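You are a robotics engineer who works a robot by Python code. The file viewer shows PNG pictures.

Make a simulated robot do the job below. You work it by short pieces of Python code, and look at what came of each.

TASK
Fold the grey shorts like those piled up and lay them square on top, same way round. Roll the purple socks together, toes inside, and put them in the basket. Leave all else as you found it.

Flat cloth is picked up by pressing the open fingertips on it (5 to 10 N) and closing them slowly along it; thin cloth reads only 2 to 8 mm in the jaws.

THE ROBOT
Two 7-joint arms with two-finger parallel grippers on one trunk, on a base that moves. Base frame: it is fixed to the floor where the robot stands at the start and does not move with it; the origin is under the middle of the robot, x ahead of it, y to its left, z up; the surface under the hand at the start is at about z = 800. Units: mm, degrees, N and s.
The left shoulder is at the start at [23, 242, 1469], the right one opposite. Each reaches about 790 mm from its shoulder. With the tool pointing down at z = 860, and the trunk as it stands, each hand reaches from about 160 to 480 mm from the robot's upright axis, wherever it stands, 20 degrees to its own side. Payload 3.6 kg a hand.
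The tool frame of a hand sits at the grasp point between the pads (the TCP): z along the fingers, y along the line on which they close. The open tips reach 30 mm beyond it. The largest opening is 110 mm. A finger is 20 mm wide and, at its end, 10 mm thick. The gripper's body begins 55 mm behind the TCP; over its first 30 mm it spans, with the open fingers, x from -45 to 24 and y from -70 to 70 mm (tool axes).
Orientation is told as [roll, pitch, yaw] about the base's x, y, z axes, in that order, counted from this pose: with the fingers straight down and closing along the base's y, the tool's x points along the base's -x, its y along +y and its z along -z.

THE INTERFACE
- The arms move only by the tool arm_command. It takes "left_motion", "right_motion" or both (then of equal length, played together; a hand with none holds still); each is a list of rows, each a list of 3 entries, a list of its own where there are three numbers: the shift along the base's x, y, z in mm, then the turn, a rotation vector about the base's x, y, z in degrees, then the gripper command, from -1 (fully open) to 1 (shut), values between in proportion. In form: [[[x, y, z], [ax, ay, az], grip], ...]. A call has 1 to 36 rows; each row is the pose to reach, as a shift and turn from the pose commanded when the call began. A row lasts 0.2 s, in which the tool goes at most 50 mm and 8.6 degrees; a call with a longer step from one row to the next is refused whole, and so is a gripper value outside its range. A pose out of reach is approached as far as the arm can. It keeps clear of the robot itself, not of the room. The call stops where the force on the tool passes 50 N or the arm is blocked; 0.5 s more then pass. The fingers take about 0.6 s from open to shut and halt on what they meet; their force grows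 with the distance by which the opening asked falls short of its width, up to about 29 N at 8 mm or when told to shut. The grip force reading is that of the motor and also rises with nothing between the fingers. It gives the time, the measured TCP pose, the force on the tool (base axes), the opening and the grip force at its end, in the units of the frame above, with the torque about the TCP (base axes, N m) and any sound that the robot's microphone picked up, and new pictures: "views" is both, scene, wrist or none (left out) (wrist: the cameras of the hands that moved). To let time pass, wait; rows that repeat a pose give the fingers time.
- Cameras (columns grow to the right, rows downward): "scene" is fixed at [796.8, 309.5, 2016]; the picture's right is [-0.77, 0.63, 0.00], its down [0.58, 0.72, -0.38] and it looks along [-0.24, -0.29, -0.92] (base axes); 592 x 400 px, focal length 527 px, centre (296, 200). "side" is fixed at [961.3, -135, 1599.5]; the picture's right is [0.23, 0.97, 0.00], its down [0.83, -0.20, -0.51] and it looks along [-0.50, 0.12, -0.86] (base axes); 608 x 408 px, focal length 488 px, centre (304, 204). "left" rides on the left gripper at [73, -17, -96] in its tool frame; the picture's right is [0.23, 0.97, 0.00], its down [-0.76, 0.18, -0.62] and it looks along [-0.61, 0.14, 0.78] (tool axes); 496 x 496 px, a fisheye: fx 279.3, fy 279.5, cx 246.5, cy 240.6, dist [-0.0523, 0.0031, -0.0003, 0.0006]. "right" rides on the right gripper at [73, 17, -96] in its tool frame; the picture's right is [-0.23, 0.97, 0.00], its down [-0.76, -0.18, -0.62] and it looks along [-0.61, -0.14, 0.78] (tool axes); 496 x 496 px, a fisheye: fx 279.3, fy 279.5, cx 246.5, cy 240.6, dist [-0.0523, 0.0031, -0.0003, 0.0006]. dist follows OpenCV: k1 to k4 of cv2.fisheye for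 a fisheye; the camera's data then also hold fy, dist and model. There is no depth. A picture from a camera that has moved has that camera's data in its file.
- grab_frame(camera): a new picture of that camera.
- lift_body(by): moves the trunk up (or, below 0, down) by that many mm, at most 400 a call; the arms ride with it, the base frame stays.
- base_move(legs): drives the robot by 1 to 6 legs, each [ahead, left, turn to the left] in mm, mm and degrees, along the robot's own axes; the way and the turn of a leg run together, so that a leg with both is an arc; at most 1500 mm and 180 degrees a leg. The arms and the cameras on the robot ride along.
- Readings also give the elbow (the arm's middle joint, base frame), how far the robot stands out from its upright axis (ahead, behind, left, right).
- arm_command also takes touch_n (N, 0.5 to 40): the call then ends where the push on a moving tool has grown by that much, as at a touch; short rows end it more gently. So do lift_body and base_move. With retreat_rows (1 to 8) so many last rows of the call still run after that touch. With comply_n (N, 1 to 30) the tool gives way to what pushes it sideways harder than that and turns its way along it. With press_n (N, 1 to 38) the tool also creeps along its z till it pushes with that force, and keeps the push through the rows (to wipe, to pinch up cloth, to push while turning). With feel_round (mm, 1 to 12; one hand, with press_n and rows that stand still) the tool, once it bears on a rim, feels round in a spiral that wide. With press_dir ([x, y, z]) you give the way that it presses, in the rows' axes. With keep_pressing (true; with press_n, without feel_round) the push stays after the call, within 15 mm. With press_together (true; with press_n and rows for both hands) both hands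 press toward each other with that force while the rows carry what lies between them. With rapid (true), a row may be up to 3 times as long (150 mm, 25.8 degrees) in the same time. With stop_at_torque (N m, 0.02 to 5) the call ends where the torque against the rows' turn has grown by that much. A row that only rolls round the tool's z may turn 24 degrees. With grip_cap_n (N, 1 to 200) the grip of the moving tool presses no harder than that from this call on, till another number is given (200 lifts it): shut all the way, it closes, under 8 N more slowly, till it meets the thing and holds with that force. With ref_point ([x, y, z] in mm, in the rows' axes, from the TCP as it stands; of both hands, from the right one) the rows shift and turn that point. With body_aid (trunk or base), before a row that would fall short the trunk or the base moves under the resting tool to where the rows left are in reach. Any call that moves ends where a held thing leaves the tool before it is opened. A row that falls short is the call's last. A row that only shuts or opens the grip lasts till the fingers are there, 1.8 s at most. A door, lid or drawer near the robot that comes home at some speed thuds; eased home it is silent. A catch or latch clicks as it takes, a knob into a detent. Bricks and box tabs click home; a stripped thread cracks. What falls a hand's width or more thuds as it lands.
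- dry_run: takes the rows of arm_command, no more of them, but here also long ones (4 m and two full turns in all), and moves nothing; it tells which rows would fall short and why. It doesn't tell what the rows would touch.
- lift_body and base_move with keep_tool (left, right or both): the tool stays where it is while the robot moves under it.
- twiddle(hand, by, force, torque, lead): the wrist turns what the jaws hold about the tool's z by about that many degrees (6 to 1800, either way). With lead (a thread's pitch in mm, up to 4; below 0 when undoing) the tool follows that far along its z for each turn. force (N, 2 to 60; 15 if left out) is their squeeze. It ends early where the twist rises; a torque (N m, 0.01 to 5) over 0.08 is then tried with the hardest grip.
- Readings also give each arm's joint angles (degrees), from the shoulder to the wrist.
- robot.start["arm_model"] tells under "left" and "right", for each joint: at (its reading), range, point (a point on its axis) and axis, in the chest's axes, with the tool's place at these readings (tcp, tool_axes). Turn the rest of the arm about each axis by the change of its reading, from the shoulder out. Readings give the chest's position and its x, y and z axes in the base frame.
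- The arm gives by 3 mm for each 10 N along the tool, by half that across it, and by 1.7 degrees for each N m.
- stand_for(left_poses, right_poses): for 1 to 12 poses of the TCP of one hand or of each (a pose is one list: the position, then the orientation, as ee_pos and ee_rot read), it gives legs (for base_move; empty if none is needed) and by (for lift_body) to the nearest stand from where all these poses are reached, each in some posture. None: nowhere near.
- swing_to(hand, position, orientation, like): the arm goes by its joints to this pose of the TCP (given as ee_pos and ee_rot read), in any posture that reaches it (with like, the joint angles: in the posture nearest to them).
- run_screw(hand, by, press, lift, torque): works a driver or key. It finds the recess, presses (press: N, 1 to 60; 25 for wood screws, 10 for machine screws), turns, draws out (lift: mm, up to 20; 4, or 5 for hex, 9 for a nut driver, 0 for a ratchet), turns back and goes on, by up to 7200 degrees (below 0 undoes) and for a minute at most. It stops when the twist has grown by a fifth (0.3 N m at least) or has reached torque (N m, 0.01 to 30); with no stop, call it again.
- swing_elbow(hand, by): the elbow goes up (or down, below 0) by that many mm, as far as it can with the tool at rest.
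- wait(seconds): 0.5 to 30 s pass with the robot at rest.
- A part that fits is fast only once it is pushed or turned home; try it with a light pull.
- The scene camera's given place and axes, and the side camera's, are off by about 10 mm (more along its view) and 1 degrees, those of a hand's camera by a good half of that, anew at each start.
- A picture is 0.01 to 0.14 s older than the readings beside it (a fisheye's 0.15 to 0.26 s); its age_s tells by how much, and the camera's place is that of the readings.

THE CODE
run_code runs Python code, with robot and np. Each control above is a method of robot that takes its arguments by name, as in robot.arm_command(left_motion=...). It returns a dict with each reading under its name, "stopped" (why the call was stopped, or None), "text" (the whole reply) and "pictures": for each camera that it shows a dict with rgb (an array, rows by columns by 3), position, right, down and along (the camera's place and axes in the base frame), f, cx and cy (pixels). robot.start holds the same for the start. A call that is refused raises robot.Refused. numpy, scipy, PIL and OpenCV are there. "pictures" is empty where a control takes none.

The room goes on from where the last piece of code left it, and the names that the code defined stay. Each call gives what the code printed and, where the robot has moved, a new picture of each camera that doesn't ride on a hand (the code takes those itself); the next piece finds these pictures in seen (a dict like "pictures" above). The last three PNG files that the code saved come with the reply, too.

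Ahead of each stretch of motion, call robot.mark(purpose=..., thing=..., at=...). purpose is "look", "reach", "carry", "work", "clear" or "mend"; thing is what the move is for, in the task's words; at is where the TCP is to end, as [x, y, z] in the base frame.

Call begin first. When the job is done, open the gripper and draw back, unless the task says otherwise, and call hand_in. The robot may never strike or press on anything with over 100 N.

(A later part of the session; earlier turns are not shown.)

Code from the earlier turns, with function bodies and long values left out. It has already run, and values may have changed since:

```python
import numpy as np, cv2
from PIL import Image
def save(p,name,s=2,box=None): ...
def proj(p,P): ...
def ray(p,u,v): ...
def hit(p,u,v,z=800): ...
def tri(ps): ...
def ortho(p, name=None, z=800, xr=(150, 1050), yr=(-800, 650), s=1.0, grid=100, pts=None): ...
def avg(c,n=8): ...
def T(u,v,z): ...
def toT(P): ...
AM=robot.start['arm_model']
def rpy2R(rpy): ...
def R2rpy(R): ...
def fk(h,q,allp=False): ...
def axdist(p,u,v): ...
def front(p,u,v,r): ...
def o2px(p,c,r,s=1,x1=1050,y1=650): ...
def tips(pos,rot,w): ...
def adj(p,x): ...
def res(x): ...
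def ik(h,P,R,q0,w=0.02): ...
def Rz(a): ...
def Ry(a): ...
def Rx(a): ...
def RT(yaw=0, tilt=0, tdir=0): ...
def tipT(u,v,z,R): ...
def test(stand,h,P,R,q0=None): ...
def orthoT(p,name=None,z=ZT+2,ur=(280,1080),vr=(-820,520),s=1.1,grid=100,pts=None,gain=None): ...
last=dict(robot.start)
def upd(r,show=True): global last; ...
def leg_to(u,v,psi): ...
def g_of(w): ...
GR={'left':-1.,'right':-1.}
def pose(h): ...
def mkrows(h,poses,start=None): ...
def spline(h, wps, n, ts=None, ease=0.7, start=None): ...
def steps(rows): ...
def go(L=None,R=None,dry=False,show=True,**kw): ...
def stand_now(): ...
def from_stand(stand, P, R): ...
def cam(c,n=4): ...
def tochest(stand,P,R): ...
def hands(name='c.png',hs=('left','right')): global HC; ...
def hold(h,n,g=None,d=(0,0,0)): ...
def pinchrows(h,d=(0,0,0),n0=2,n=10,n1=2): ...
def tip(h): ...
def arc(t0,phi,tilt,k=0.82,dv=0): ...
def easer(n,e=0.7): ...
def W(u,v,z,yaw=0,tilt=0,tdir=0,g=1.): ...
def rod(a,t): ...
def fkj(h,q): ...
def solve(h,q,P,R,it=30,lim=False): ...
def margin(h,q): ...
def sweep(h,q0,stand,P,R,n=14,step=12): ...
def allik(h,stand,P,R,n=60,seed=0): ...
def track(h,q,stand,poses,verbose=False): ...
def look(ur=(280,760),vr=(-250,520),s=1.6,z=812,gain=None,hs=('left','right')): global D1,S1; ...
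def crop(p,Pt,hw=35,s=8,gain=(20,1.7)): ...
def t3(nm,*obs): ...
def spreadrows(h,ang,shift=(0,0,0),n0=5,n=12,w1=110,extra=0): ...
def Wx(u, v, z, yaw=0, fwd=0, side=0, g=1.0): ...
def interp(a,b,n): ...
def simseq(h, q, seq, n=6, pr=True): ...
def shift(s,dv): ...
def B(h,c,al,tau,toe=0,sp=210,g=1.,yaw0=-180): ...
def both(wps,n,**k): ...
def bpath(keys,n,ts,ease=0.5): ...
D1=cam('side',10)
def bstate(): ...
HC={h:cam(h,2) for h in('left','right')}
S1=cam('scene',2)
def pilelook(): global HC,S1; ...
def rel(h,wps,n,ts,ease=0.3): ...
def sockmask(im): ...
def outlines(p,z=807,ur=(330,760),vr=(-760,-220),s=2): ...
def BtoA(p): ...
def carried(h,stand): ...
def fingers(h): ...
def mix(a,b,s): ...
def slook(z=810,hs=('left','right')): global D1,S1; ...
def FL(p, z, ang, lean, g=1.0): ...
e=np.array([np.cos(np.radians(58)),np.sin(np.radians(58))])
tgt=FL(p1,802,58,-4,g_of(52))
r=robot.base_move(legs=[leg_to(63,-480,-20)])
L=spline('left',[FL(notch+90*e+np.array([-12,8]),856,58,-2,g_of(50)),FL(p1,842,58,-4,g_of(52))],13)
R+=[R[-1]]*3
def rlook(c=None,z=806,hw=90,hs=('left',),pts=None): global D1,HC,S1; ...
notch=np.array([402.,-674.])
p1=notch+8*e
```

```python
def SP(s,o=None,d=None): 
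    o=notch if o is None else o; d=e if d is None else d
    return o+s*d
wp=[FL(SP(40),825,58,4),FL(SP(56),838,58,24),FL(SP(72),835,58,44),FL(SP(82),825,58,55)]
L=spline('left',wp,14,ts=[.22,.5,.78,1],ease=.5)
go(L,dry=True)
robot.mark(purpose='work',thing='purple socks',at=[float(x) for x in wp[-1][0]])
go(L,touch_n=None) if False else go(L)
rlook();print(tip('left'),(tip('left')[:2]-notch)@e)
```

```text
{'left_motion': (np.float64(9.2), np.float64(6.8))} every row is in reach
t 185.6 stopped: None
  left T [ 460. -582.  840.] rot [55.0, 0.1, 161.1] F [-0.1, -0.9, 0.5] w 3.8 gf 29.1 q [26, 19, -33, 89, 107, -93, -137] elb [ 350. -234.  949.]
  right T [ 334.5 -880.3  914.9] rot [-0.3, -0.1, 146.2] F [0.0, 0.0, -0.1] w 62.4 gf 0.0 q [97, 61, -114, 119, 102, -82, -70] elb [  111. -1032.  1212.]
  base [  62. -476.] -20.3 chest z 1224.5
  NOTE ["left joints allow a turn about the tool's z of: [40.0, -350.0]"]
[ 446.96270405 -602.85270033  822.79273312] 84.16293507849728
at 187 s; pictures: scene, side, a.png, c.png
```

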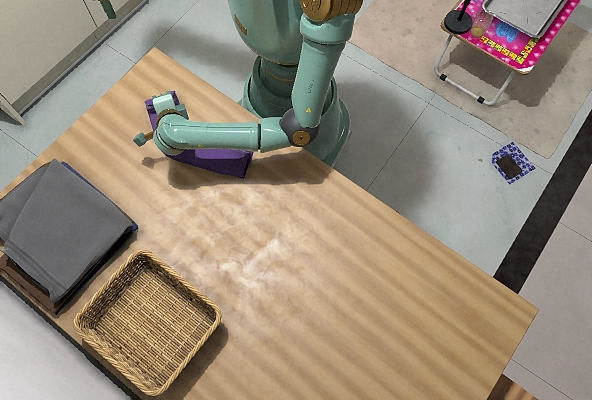

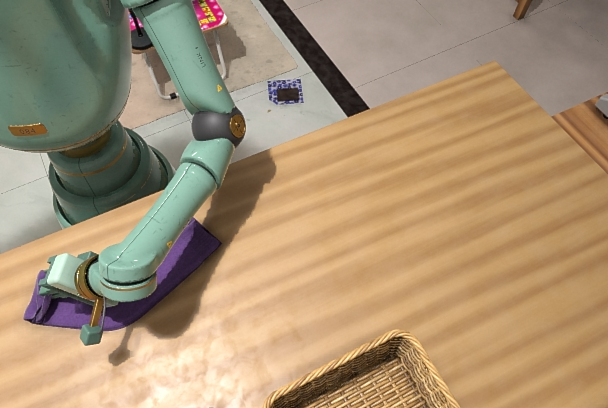

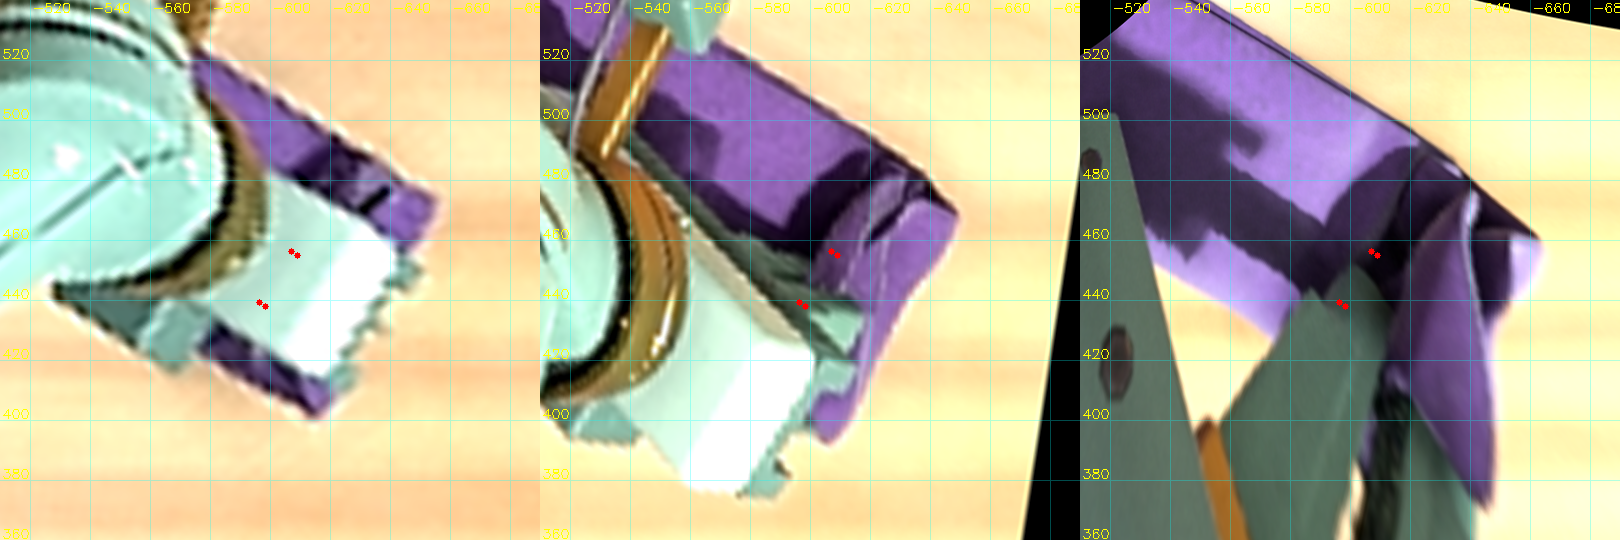

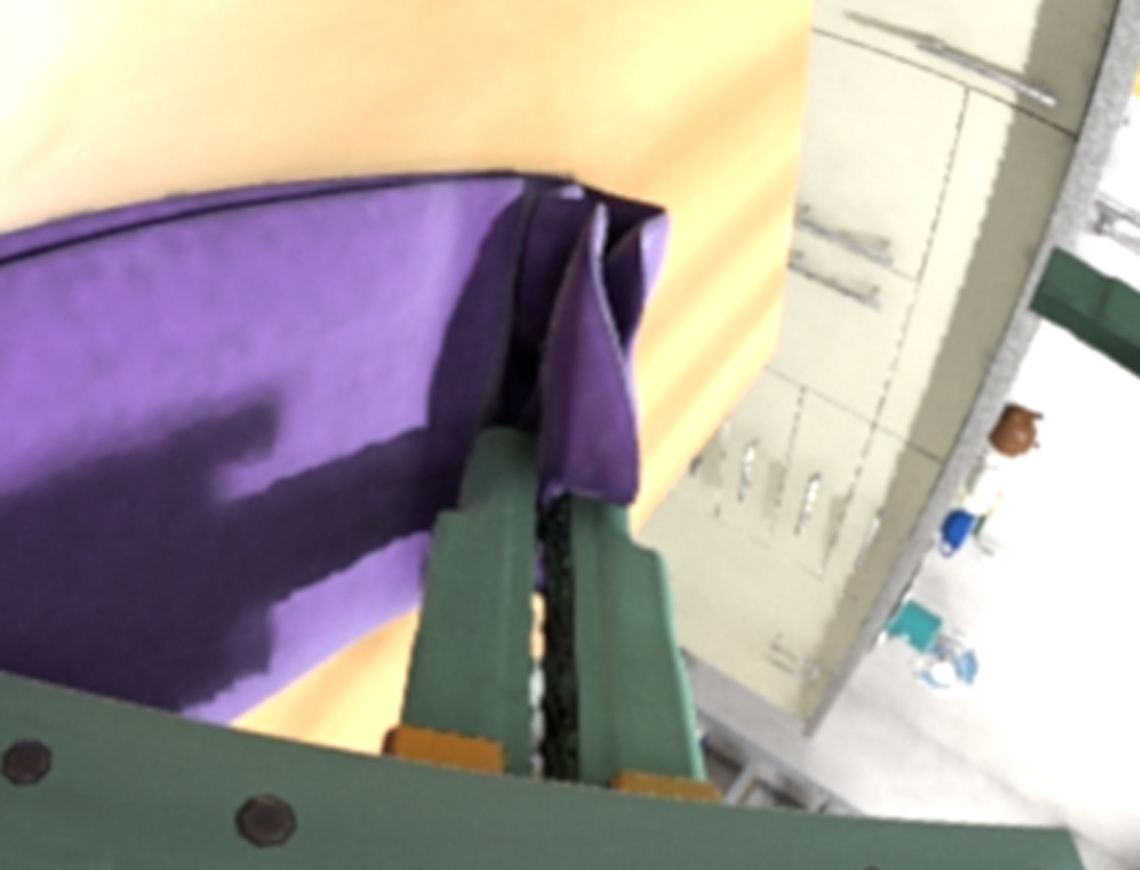

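```python
def zoom(p,c,hw,s,g=1.5):
    x,y=proj(p,T(*c));x=int(x);y=int(y);a=np.asarray(p['rgb'],float)
    a=np.pad(a,((200,200),(200,200),(0,0)))[y-hw+200:y+hw+200,x-hw+200:x+hw+200]
    a=255*np.clip(a*g/255,0,1)**.75
    return cv2.resize(a.astype(np.uint8),(s,s),interpolation=cv2.INTER_CUBIC)
def zl(c,name='b.png',hs=('left',)):
    ims=[zoom(cam('scene',8),c,40,600,1.2),zoom(cam('side',8),c,55,600,1.2)]+[zoom(cam(h,6),c,110,600,1.5) for h in hs]
    if len(ims)==4: im=np.vstack([np.hstack(ims[:2]),np.hstack(ims[2:])])
    else: im=np.hstack(ims)
    Image.fromarray(im).save(name)
zl((*SP(70),815),hs=('left','right'))
slook(hs=None)
```

```text
at 187 s; pictures: b.png, a.png
```

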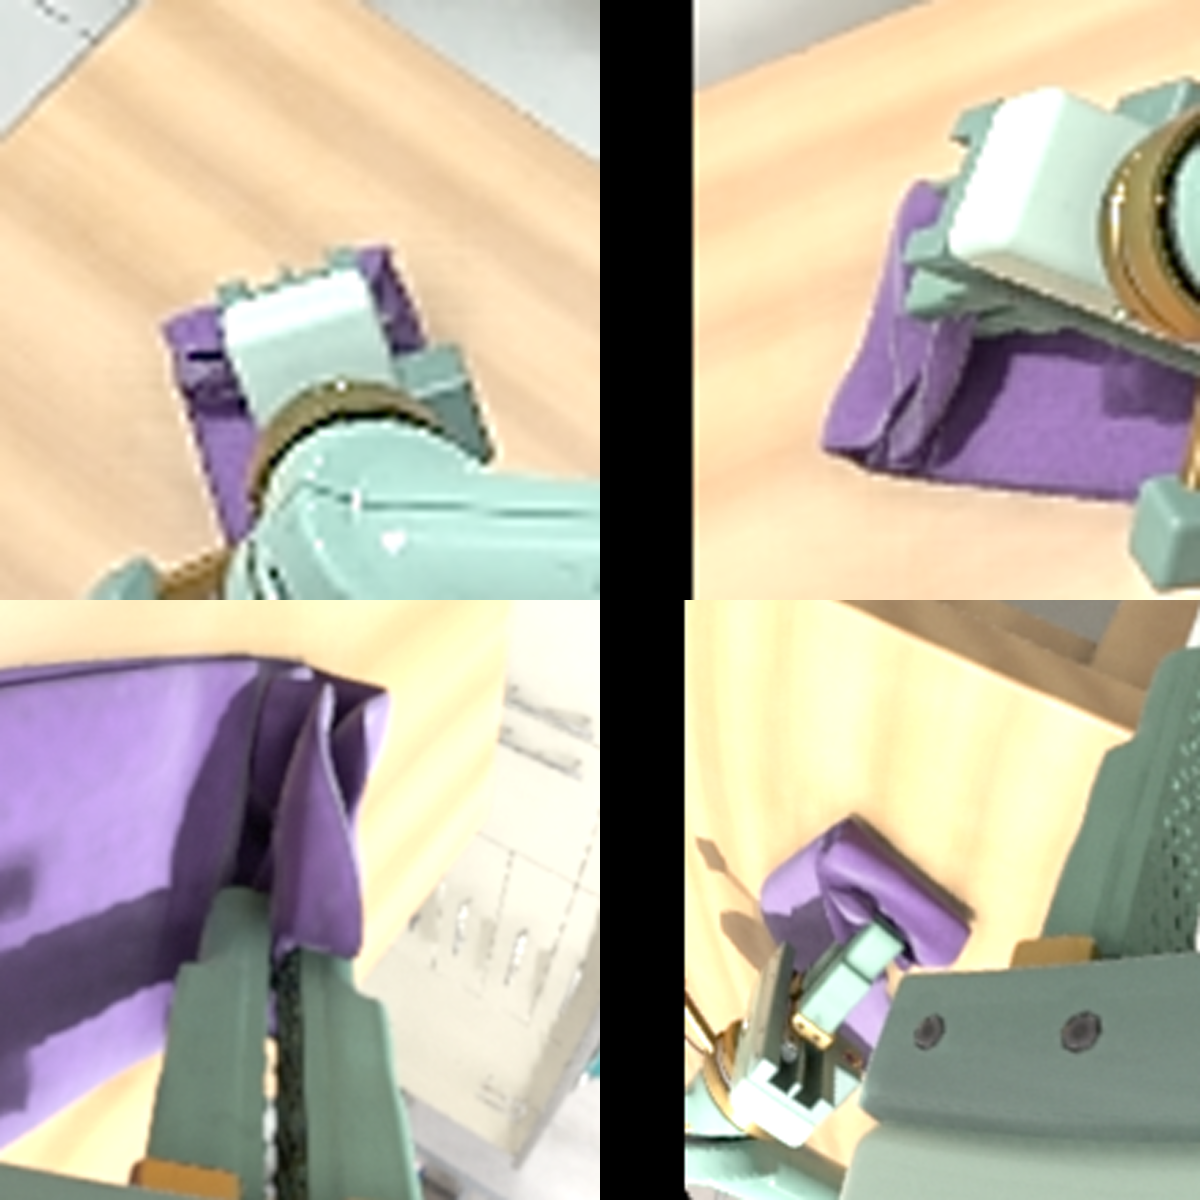

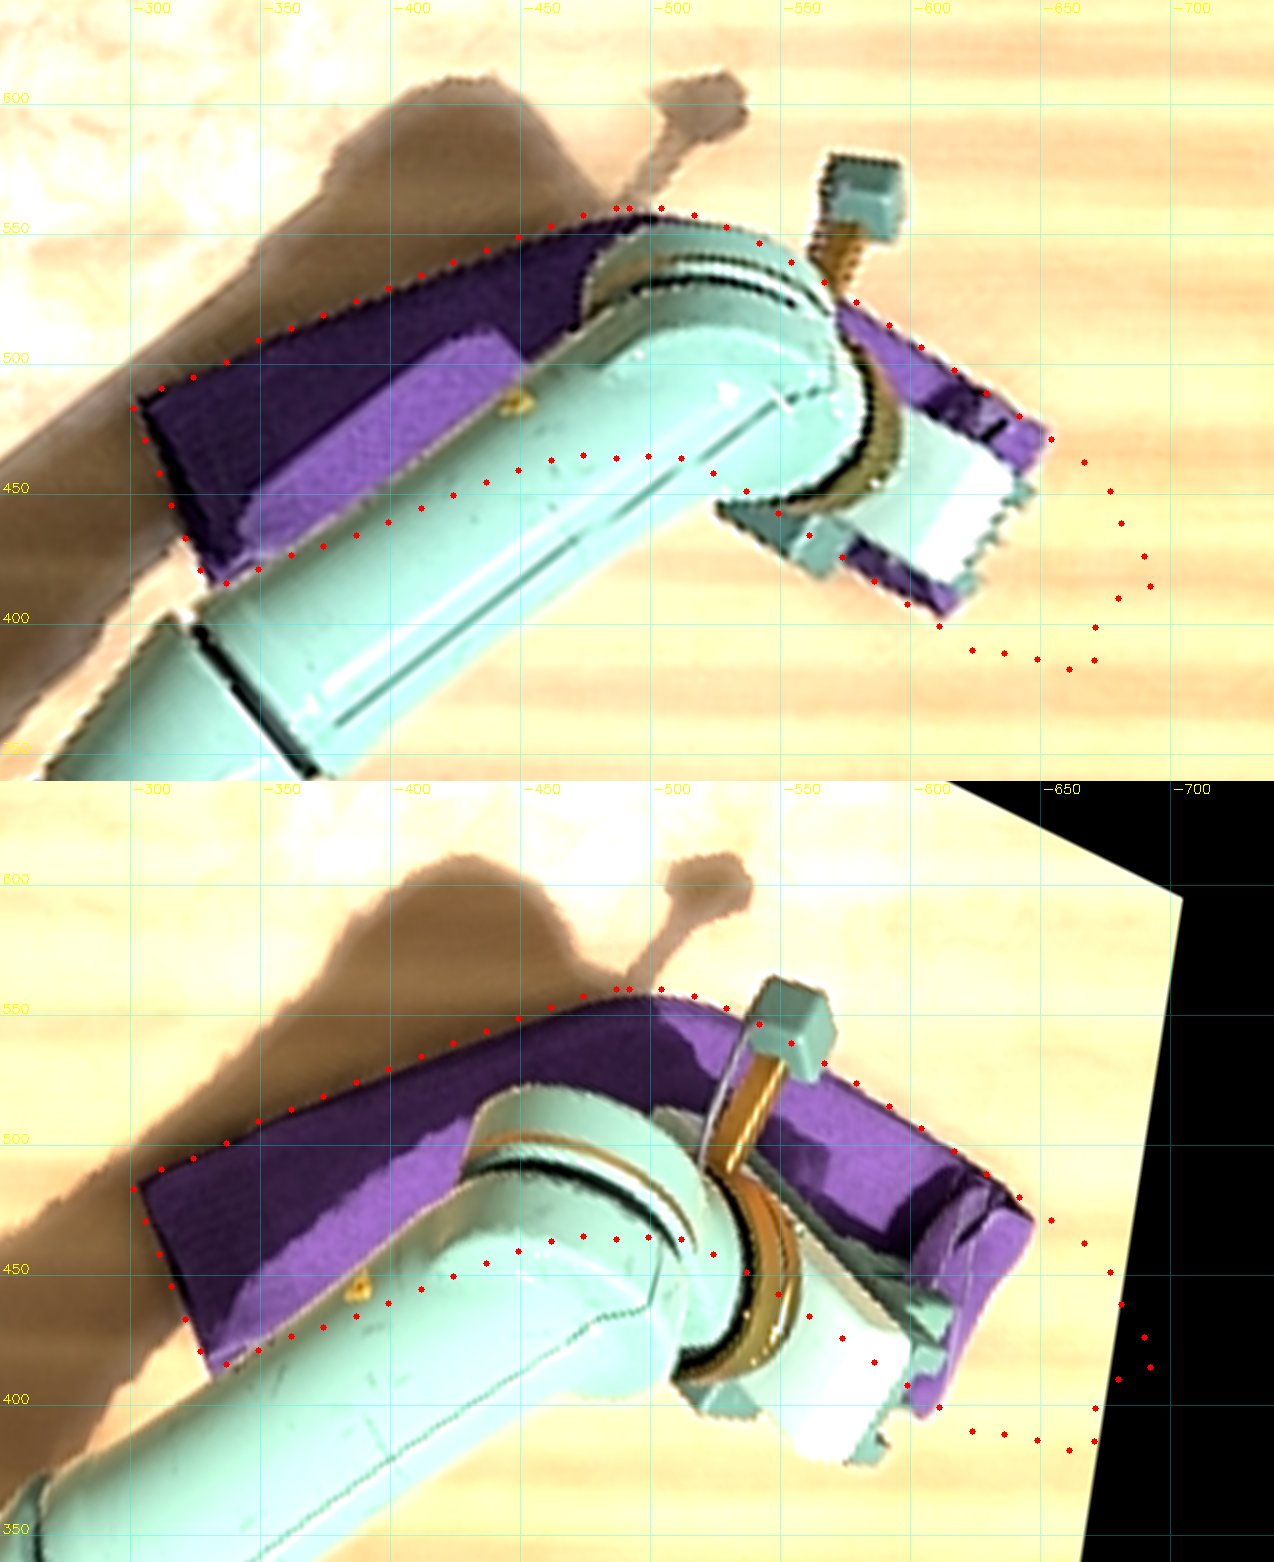

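```python
st=stand_now();qL=last['left_joint angles']
P,R=pose('left')
for ln in(-15,-25,-35,-45):
    print(ln)
    simseq('left',qL,[(st,(P,R,1.)),(st,FL(SP(85),865,58,15)),(st,FL(SP(66),845,58,ln)),(st,FL(SP(70),812,58,ln))]);
    print('wrist',np.round(toT(FL(SP(70),812,58,ln)[0]-270*FL(SP(70),812,58,ln)[1][:,2])))
print(AM['left']['range'])
```

```text
-15
    left (41, [53, 21, -64, 103, 96, -112, -86], [445, -271, 1024])
    left (25, [75, 2, -96, 88, 106, -121, -63], [469, -387, 1103])
    left (26, [70, 3, -96, 85, 100, -118, -67], [460, -384, 1081])
wrist [ 398. -680. 1102.]
-25
    left (41, [53, 21, -64, 103, 96, -112, -86], [445, -271, 1024])
    left (18, [78, -5, -102, 81, 112, -127, -57], [456, -425, 1116])
    left (18, [71, -5, -99, 77, 105, -128, -60], [443, -418, 1083])
wrist [ 372. -722. 1084.]
-35
    left (41, [53, 21, -64, 103, 96, -112, -86], [445, -271, 1024])
    left (11, [77, -12, -106, 72, 119, -137, -51], [433, -457, 1116])
    left (11, [70, -12, -103, 67, 110, -138, -54], [420, -450, 1082])
wrist [ 348. -761. 1058.]
-45
    left (41, [53, 21, -64, 103, 96, -112, -86], [445, -271, 1024])
    left (3, [76, -20, -112, 61, 126, -147, -46], [403, -487, 1111])
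    left (3, [68, -20, -107, 55, 115, -147, -50], [388, -480, 1077])
wrist [ 327. -795. 1024.]
[[-66.0, 170.0], [-23.0, 147.0], [-147.0, 147.0], [2.0, 144.0], [-164.0, 164.0], [-164.0, 164.0], [-172.0, 172.0]]
at 187 s; pictures: none, as the robot has not moved
```

```python
def relpath(ang,w=24,out=26,nxt=None,via=None,n=12,zvia=None):
    # open with the lower finger still, slide out along the fingers, then swing through via to nxt
    P,R=pose('left');up=R[:,1]*np.sign(R[2,1]);w0=last['left_grip_width'];g=g_of(w)
    P1=P+up*(w-w0)/2*.9
    rows=[(P+(P1-P)*s,R,1+(g-1)*s) for s in(.5,1,1)]
    GRs=GR['left'];GR['left']=g
    wp=[(P1-out*R[:,2],R,g)]+list(via)+[nxt]
    rows+=spline('left',wp,n,start=(P1,R),ease=.5)
    GR['left']=GRs
    return rows
nx=FL(SP(62),852,58,-22,g_of(46))
L=relpath(58,via=[FL(SP(98),868,58,25,g_of(36))],nxt=nx,n=15)
go(L,dry=True)
robot.mark(purpose='reach',thing='purple socks',at=[float(x) for x in FL(SP(68),812,58,-22)[0]])
go(L)
rlook(c=SP(75),z=812);zl((*SP(75),815),hs=('left','right'))
```

```text
{'left_motion': (np.float64(21.9), np.float64(8.4))} every row is in reach
t 190.7 stopped: None
  left T [ 428.9 -631.1  879.7] rot [-21.9, 0.0, 161.4] F [-0.4, -0.1, 0.1] w 45.4 gf 0.1 q [69, -2, -90, 83, 111, -141, -52] elb [ 447. -408. 1079.]
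  right T [ 334.6 -880.4  914.9] rot [-0.3, -0.1, 146.2] F [-0.1, 0.1, 0.0] w 62.4 gf 0.0 q [97, 61, -114, 119, 102, -82, -70] elb [  111. -1032.  1212.]
  base [  62. -476.] -20.3 chest z 1224.7
  NOTE ["left joints allow a turn about the tool's z of: [130.0, -250.0]"]
at 191 s; pictures: scene, side, a.png, c.png, b.png
```

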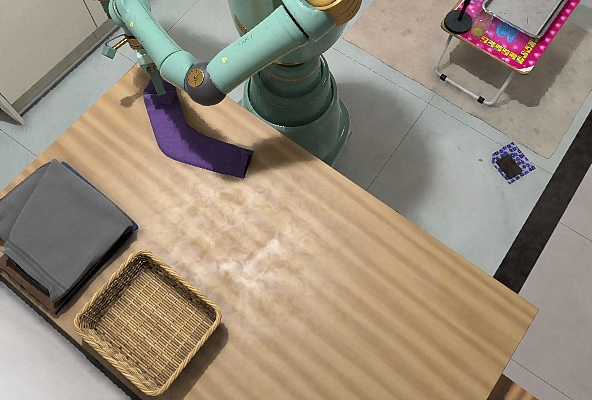

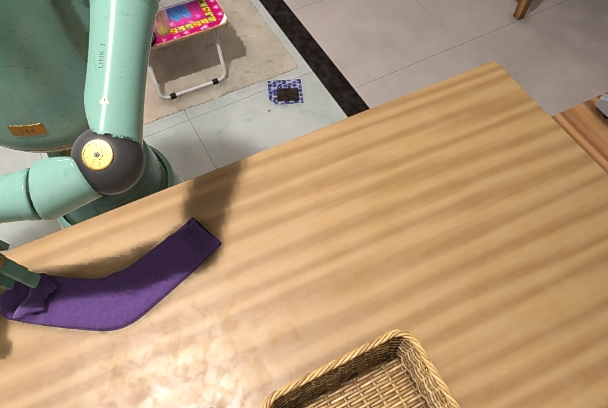

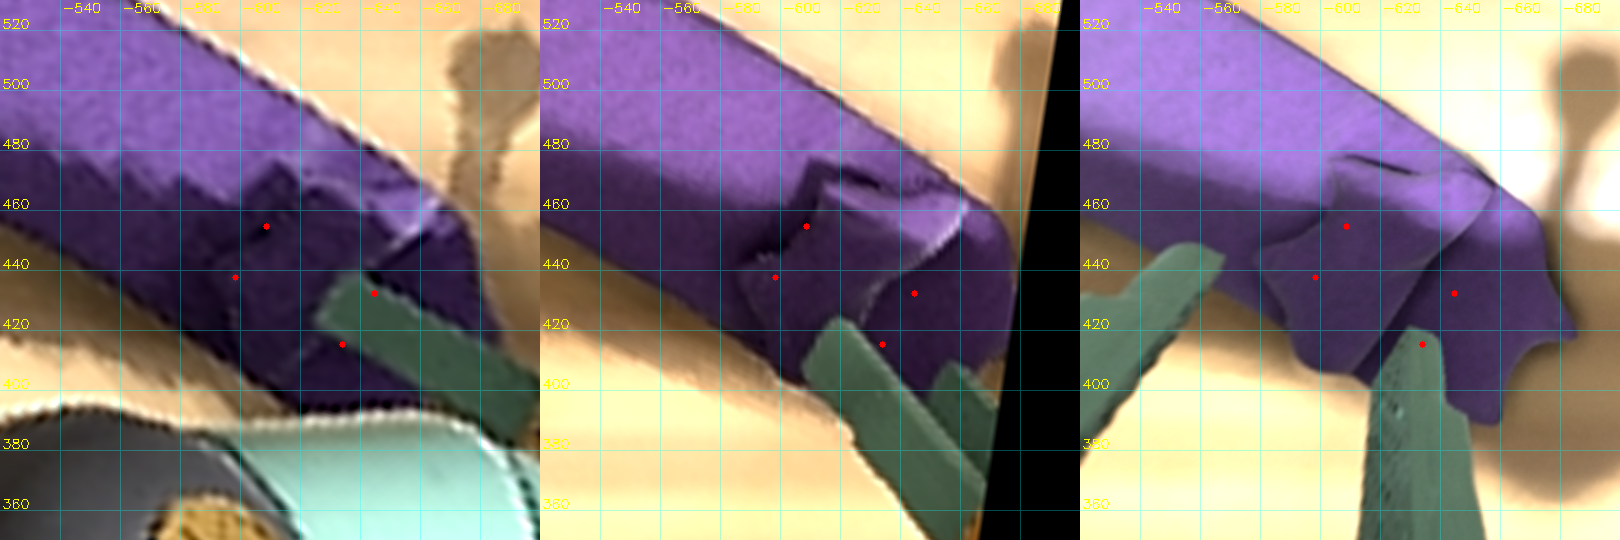

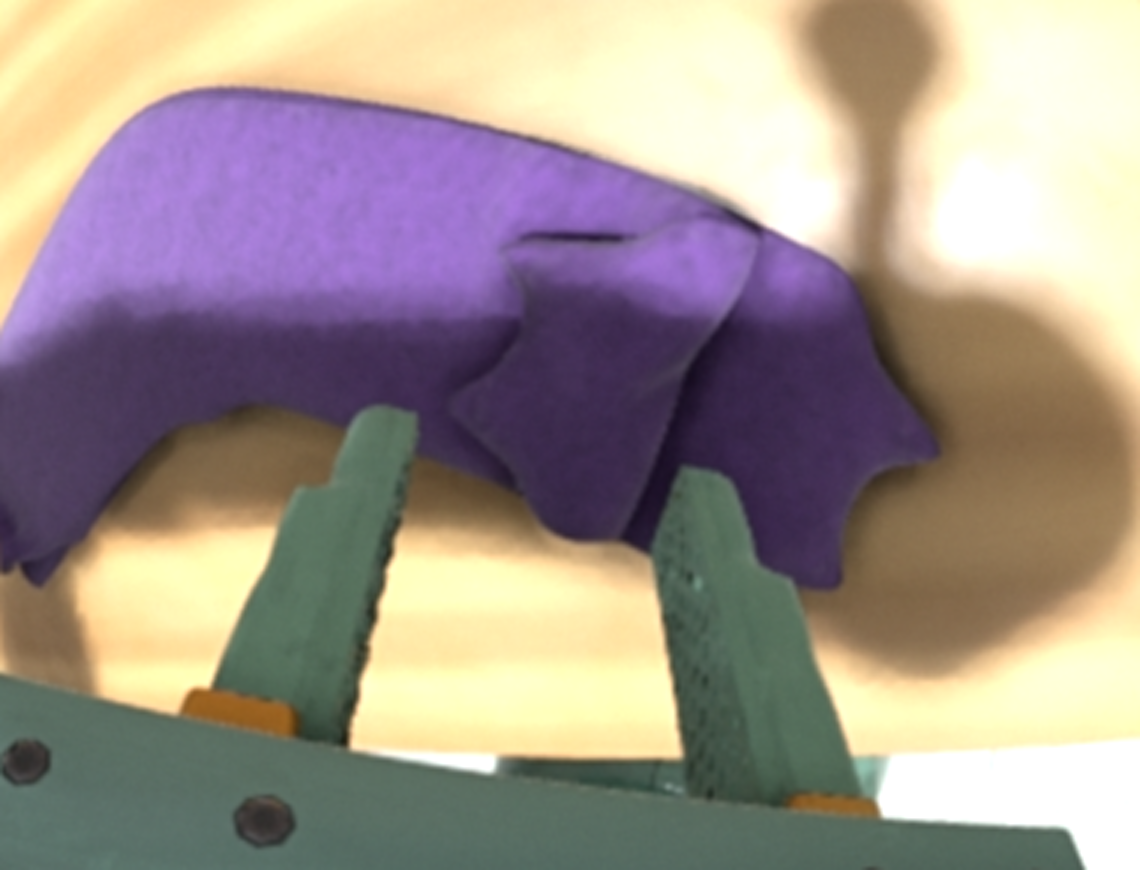

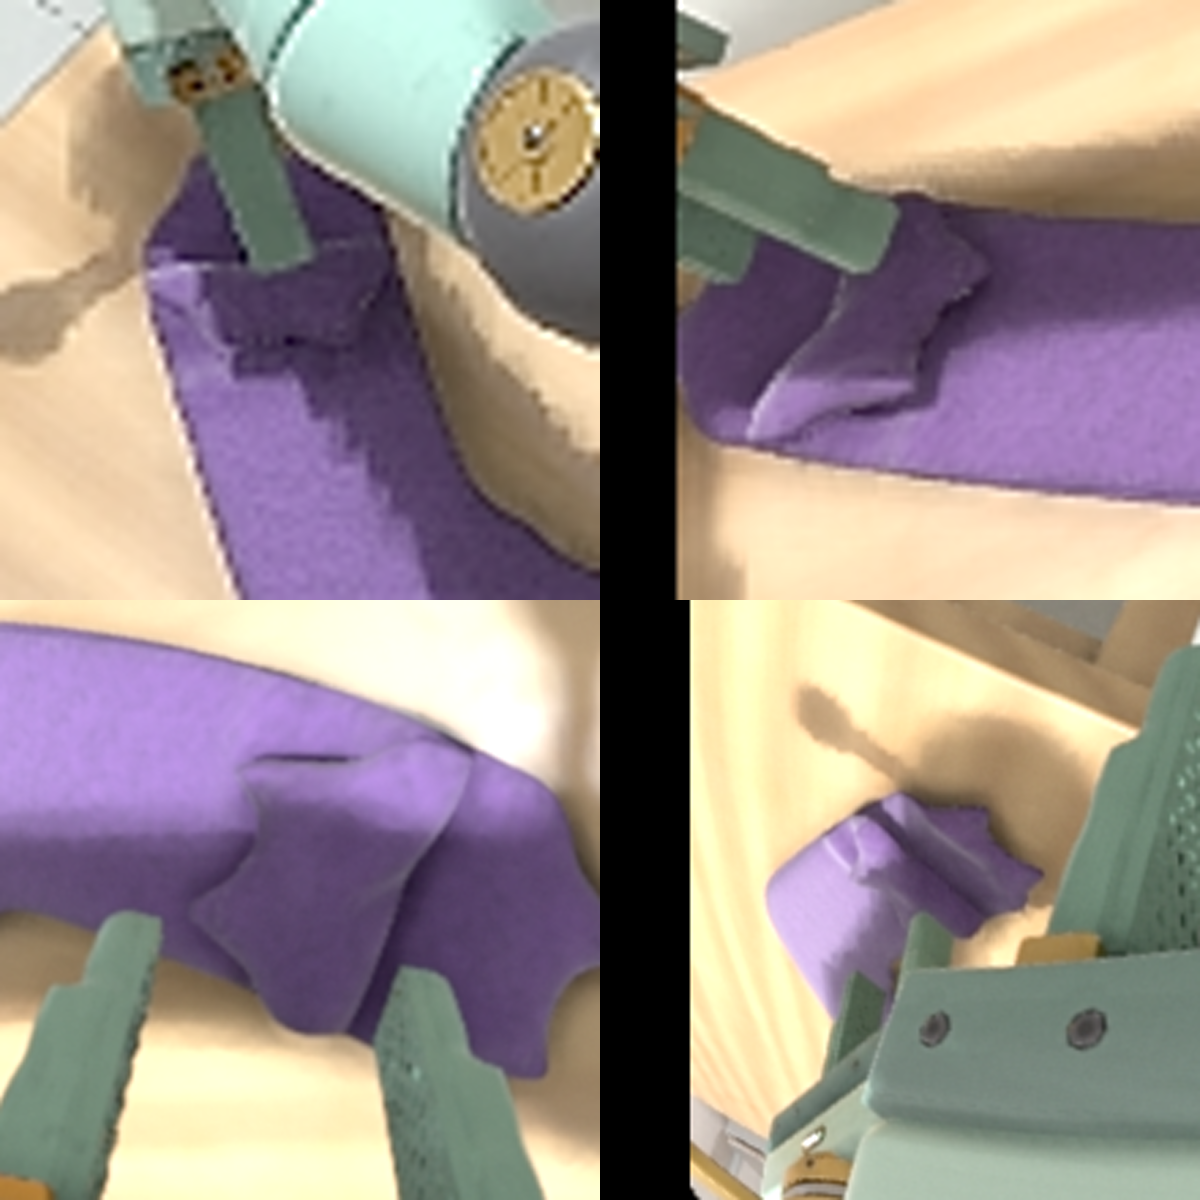

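```python
CL=cam('left',8);CR=cam('right',8);CS=cam('scene',8);CD=cam('side',8)
def sv(p,x0,y0,w,h,s,g=1.6):
    a=np.asarray(p['rgb'],float)[y0:y0+h,x0:x0+w];a=255*np.clip(a*g/255,0,1)**.7
    a=cv2.resize(a.astype(np.uint8),None,fx=s,fy=s,interpolation=cv2.INTER_CUBIC)
    for x in range((x0//10+1)*10,x0+w,10):
        X=int((x-x0+.5)*s);cv2.line(a,(X,0),(X,8),(255,0,0),1)
        if x%20==0: cv2.putText(a,str(x),(X-12,22),0,.45,(255,0,0),1)
    for y in range((y0//10+1)*10,y0+h,10):
        Y=int((y-y0+.5)*s);cv2.line(a,(0,Y),(8,Y),(255,0,0),1)
        if y%20==0: cv2.putText(a,str(y),(10,Y+5),0,.45,(255,0,0),1)
    return a
x,y=proj(CR,T(*SP(50),812));print(x,y)
Image.fromarray(sv(CR,int(x)-60,int(y)-50,120,100,9)).save('a.png')
Image.fromarray(sv(CL,190,90,200,160,6)).save('b.png')
```

```text
87.45066145892966 291.597301818363
at 191 s; pictures: a.png, b.png
```

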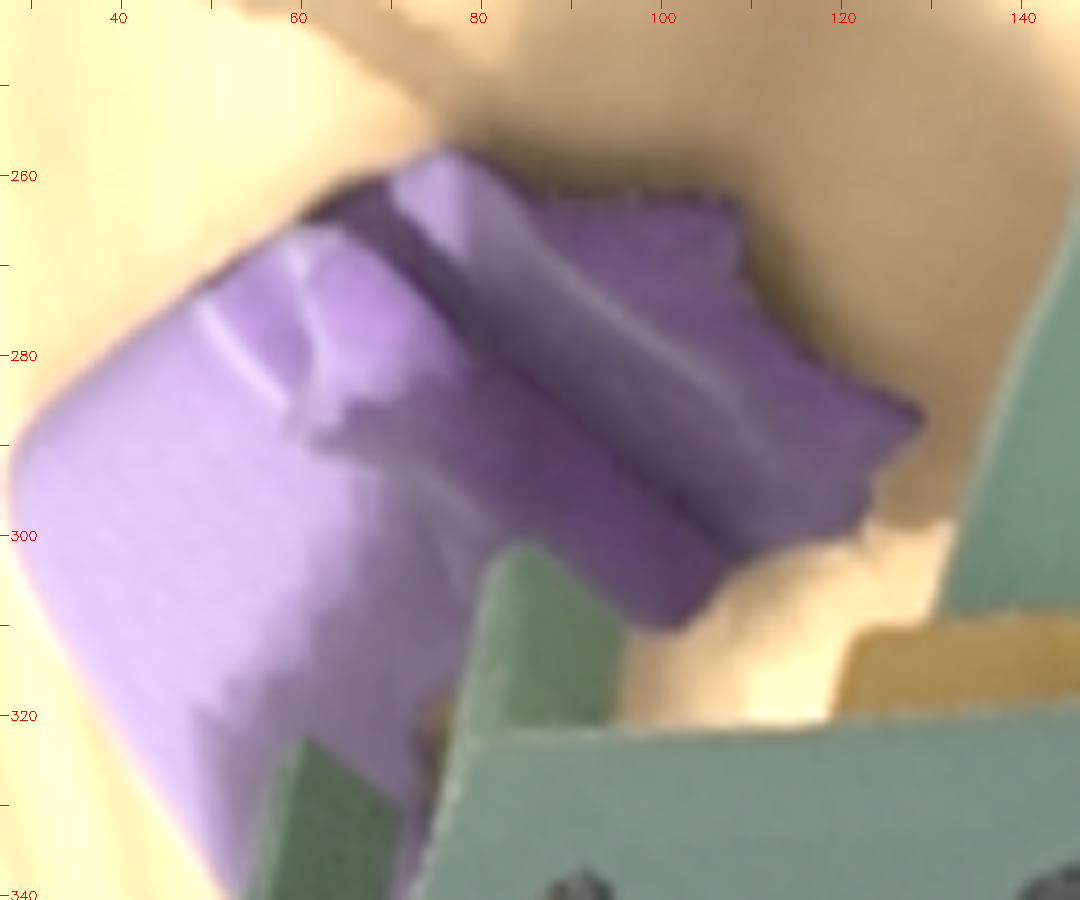

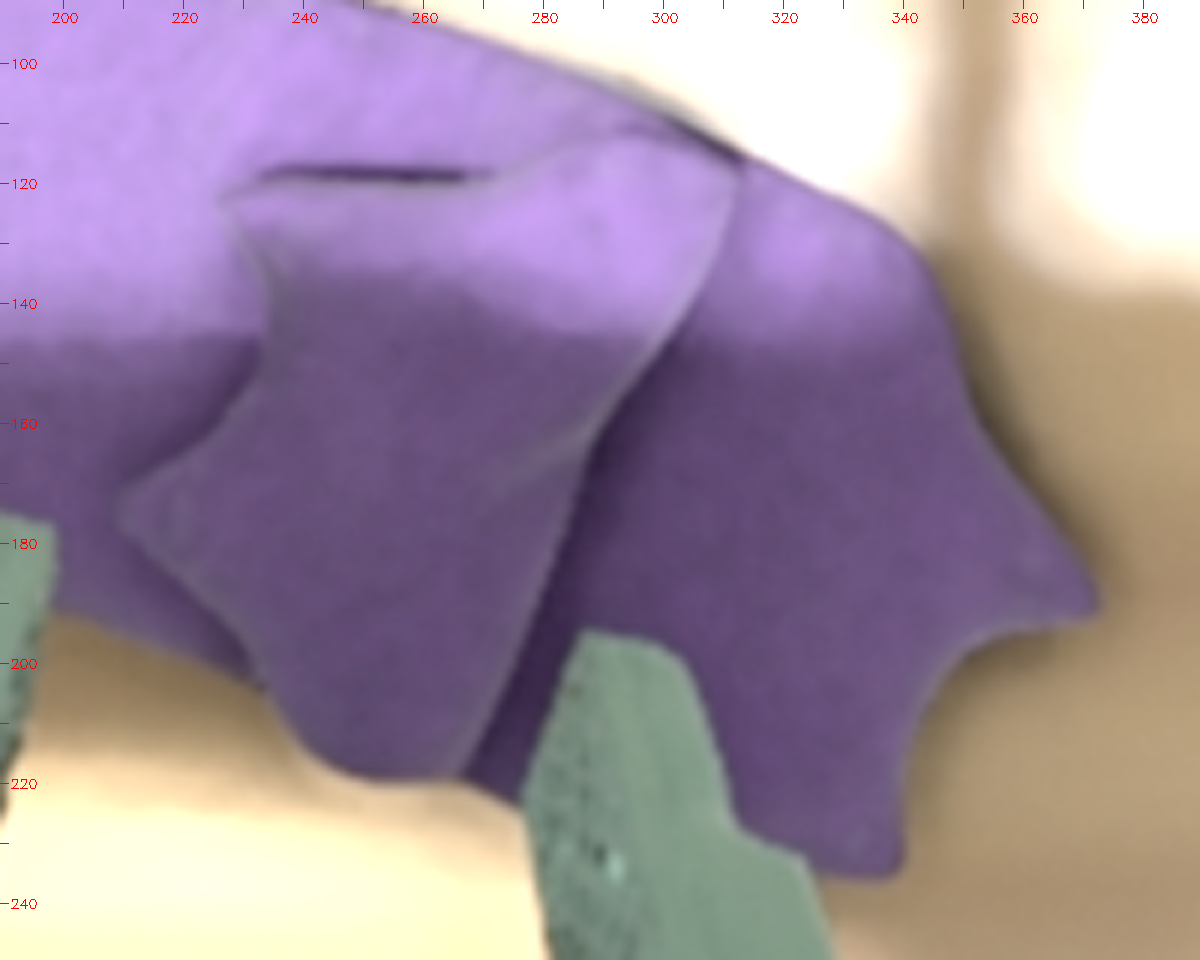

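```python
def sn(X,o=None,d=None):
    o=notch if o is None else o;d=e if d is None else d
    return np.round([(X[:2]-o)@d,(X[:2]-o)@np.array([d[1],-d[0]]),X[2]])
for nm,a,b in [('far spike',(372.5,190.5),(108,263.5)),('near spike',(339,235),(129,286.5)),('far shoulder',(342,131),(77,257)),('upper fold far',(312,118),(63,265.5)),('upper fold near',(262,219),(101,310)),('upper far spike',(227,123),(59,288))]:
    print(sn(t3(nm,(CL,*a),(CR,*b))))
for z in(804,810,816):
    print(z,[sn(toT(hit(CL,*a,z))) for a in[(372.5,190.5),(339,235),(346,203),(312,118),(287,165),(264,219),(227,123),(209,174),(232,150)]])
```

```text
far spike [ 412. -685.  797.] [0.6 0.6]
[ -4.  14. 797.]
near spike [ 378. -656.  794.] [0.6 0.6]
[  3. -30. 794.]
far shoulder [ 454. -672.  798.] [0.6 0.6]
[ 30.  43. 798.]
upper fold far [ 468. -657.  809.] [0.8 0.8]
[ 49.  47. 809.]
upper fold near [ 406. -607.  814.] [1.5 1.5]
[ 58. -32. 814.]
upper far spike [ 476. -602.  809.] [0.6 0.6]
[101.  24. 809.]
804 [array([ -3.,  17., 804.]), array([  4., -23., 804.]), array([ 10.,   1., 804.]), array([ 50.,  45., 804.]), array([ 55.,   9., 804.]), array([ 59., -36., 804.]), array([103.,  24., 804.]), array([108., -18., 804.]), array([ 95.,   6., 804.])]
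810 [array([ -1.,  19., 810.]), array([  5., -20., 810.]), array([ 11.,   4., 810.]), array([ 49.,  46., 810.]), array([ 54.,  12., 810.]), array([ 58., -32., 810.]), array([100.,  25., 810.]), array([105., -15., 810.]), array([ 92.,   8., 810.])]
816 [array([ -0.,  21., 816.]), array([  6., -17., 816.]), array([ 11.,   6., 816.]), array([ 48.,  47., 816.]), array([ 54.,  14., 816.]), array([ 57., -29., 816.]), array([ 98.,  27., 816.]), array([103., -12., 816.]), array([ 90.,  10., 816.])]
at 191 s; pictures: none, as the robot has not moved
```

```python
robot.mark(purpose='mend',thing='purple socks',at=[float(x) for x in FL(SP(27),803,58,-1)[0]])
go(spline('left',[FL(SP(20),840,58,-8,g_of(44)),FL(SP(7),807,58,-1,g_of(44))],8))
go(pinchrows('left',d=(*(20*e),0),n0=4,n=9,n1=3),press_n=6,press_dir=[0,0,-1])
print(sn(tip('left')));zl((*SP(45),815),hs=('left','right'))
```

```text
t 192.6 stopped: None
  left T [ 405.7 -668.7  836.1] rot [-1.1, -0.1, 161.0] F [-0.3, -0.7, 0.1] w 45.4 gf 0.0 q [54, 0, -76, 83, 86, -120, -76] elb [ 413. -383. 1017.]
  right T [ 334.6 -880.4  914.9] rot [-0.3, -0.1, 146.2] F [-0.1, -0.1, 0.0] w 62.4 gf 0.1 q [97, 61, -114, 119, 102, -82, -70] elb [  111. -1032.  1212.]
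  base [  62. -476.] -20.3 chest z 1224.9
  NOTE ["left joints allow a turn about the tool's z of: [90.0, -250.0]"]
t 196.0 stopped: None
  left T [ 414.9 -652.8  832.5] rot [-0.8, 0.1, 160.8] F [-0.7, -1.9, 5.5] w 3.8 gf 8.6 q [54, 3, -76, 86, 86, -119, -77] elb [ 418. -365. 1015.]
  right T [ 334.2 -880.5  914.9] rot [-0.4, -0.1, 146.2] F [-0.1, -0.1, 0.1] w 62.4 gf 0.1 q [97, 61, -114, 119, 102, -82, -70] elb [  111. -1032.  1212.]
  base [  62. -476.] -20.3 chest z 1224.9
  NOTE ["left joints allow a turn about the tool's z of: [90.0, -250.0]"]
[ 25.  -0. 803.]
at 196 s; pictures: scene, side, b.png
```

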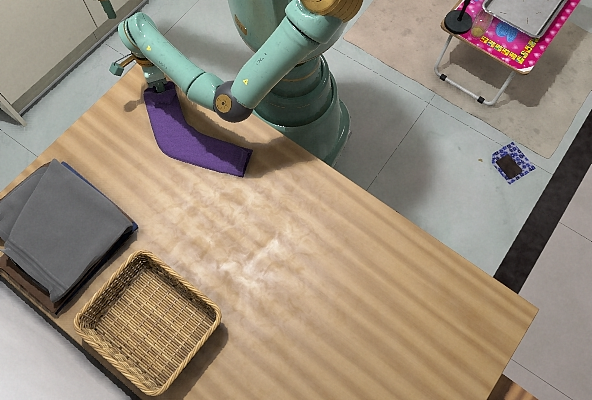

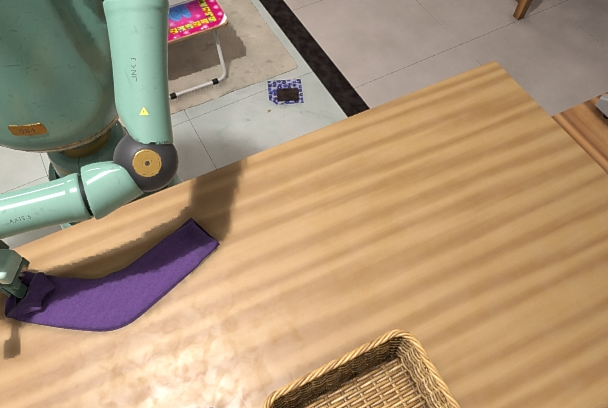

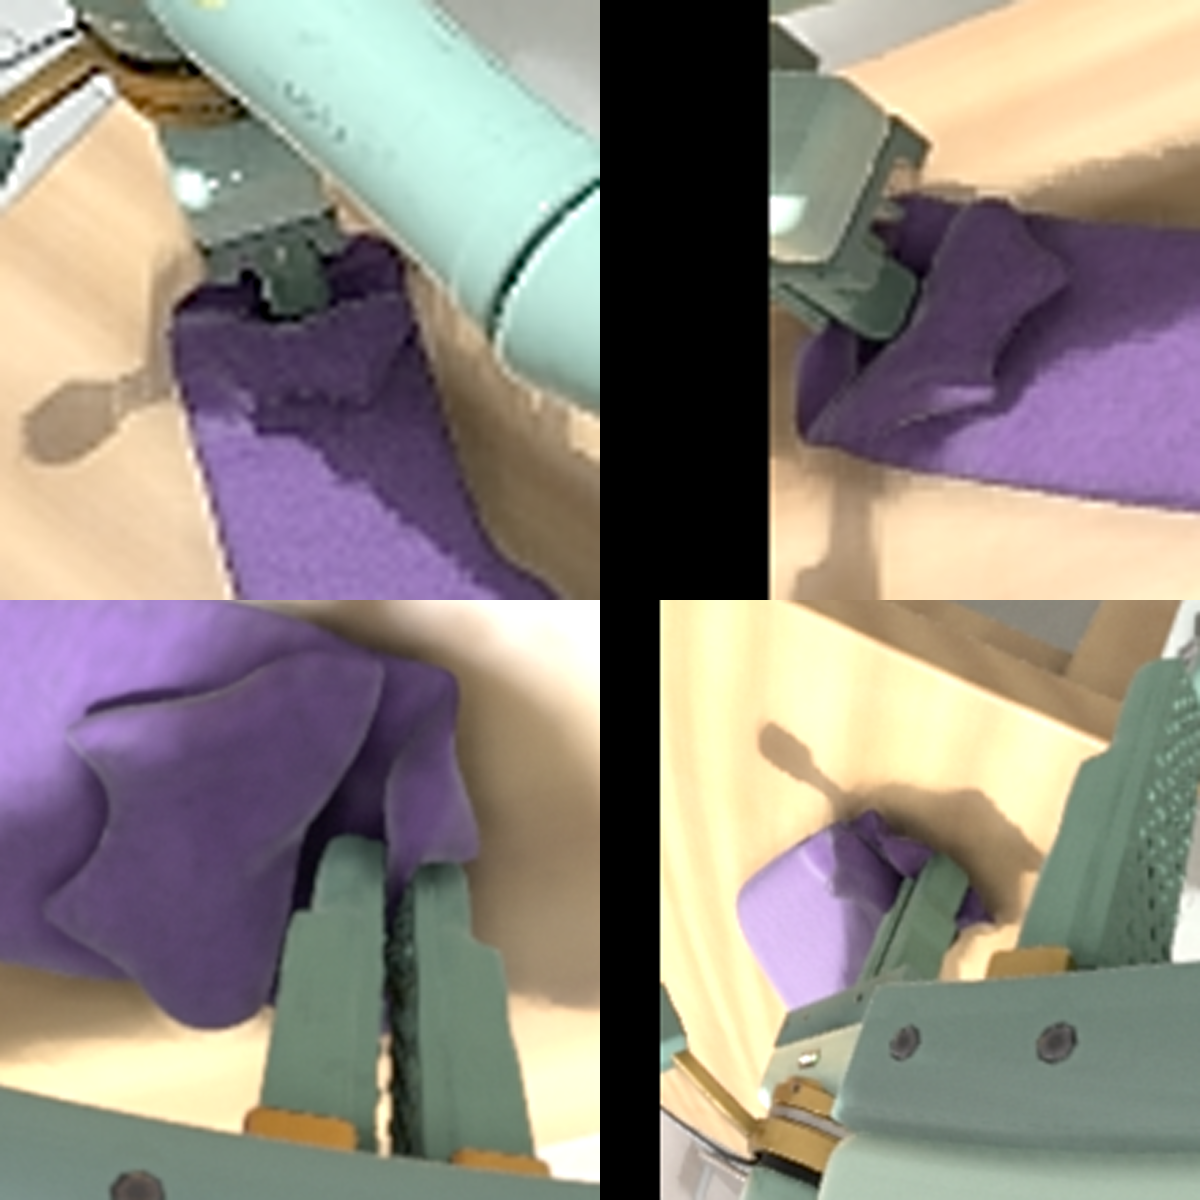

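```python
rlook(c=SP(60),z=810);slook(hs=None)
CL=cam('left',6);Image.fromarray(sv(CL,150,90,200,160,6)).save('b.png')
```

```text
at 196 s; pictures: c.png, a.png, b.png
```

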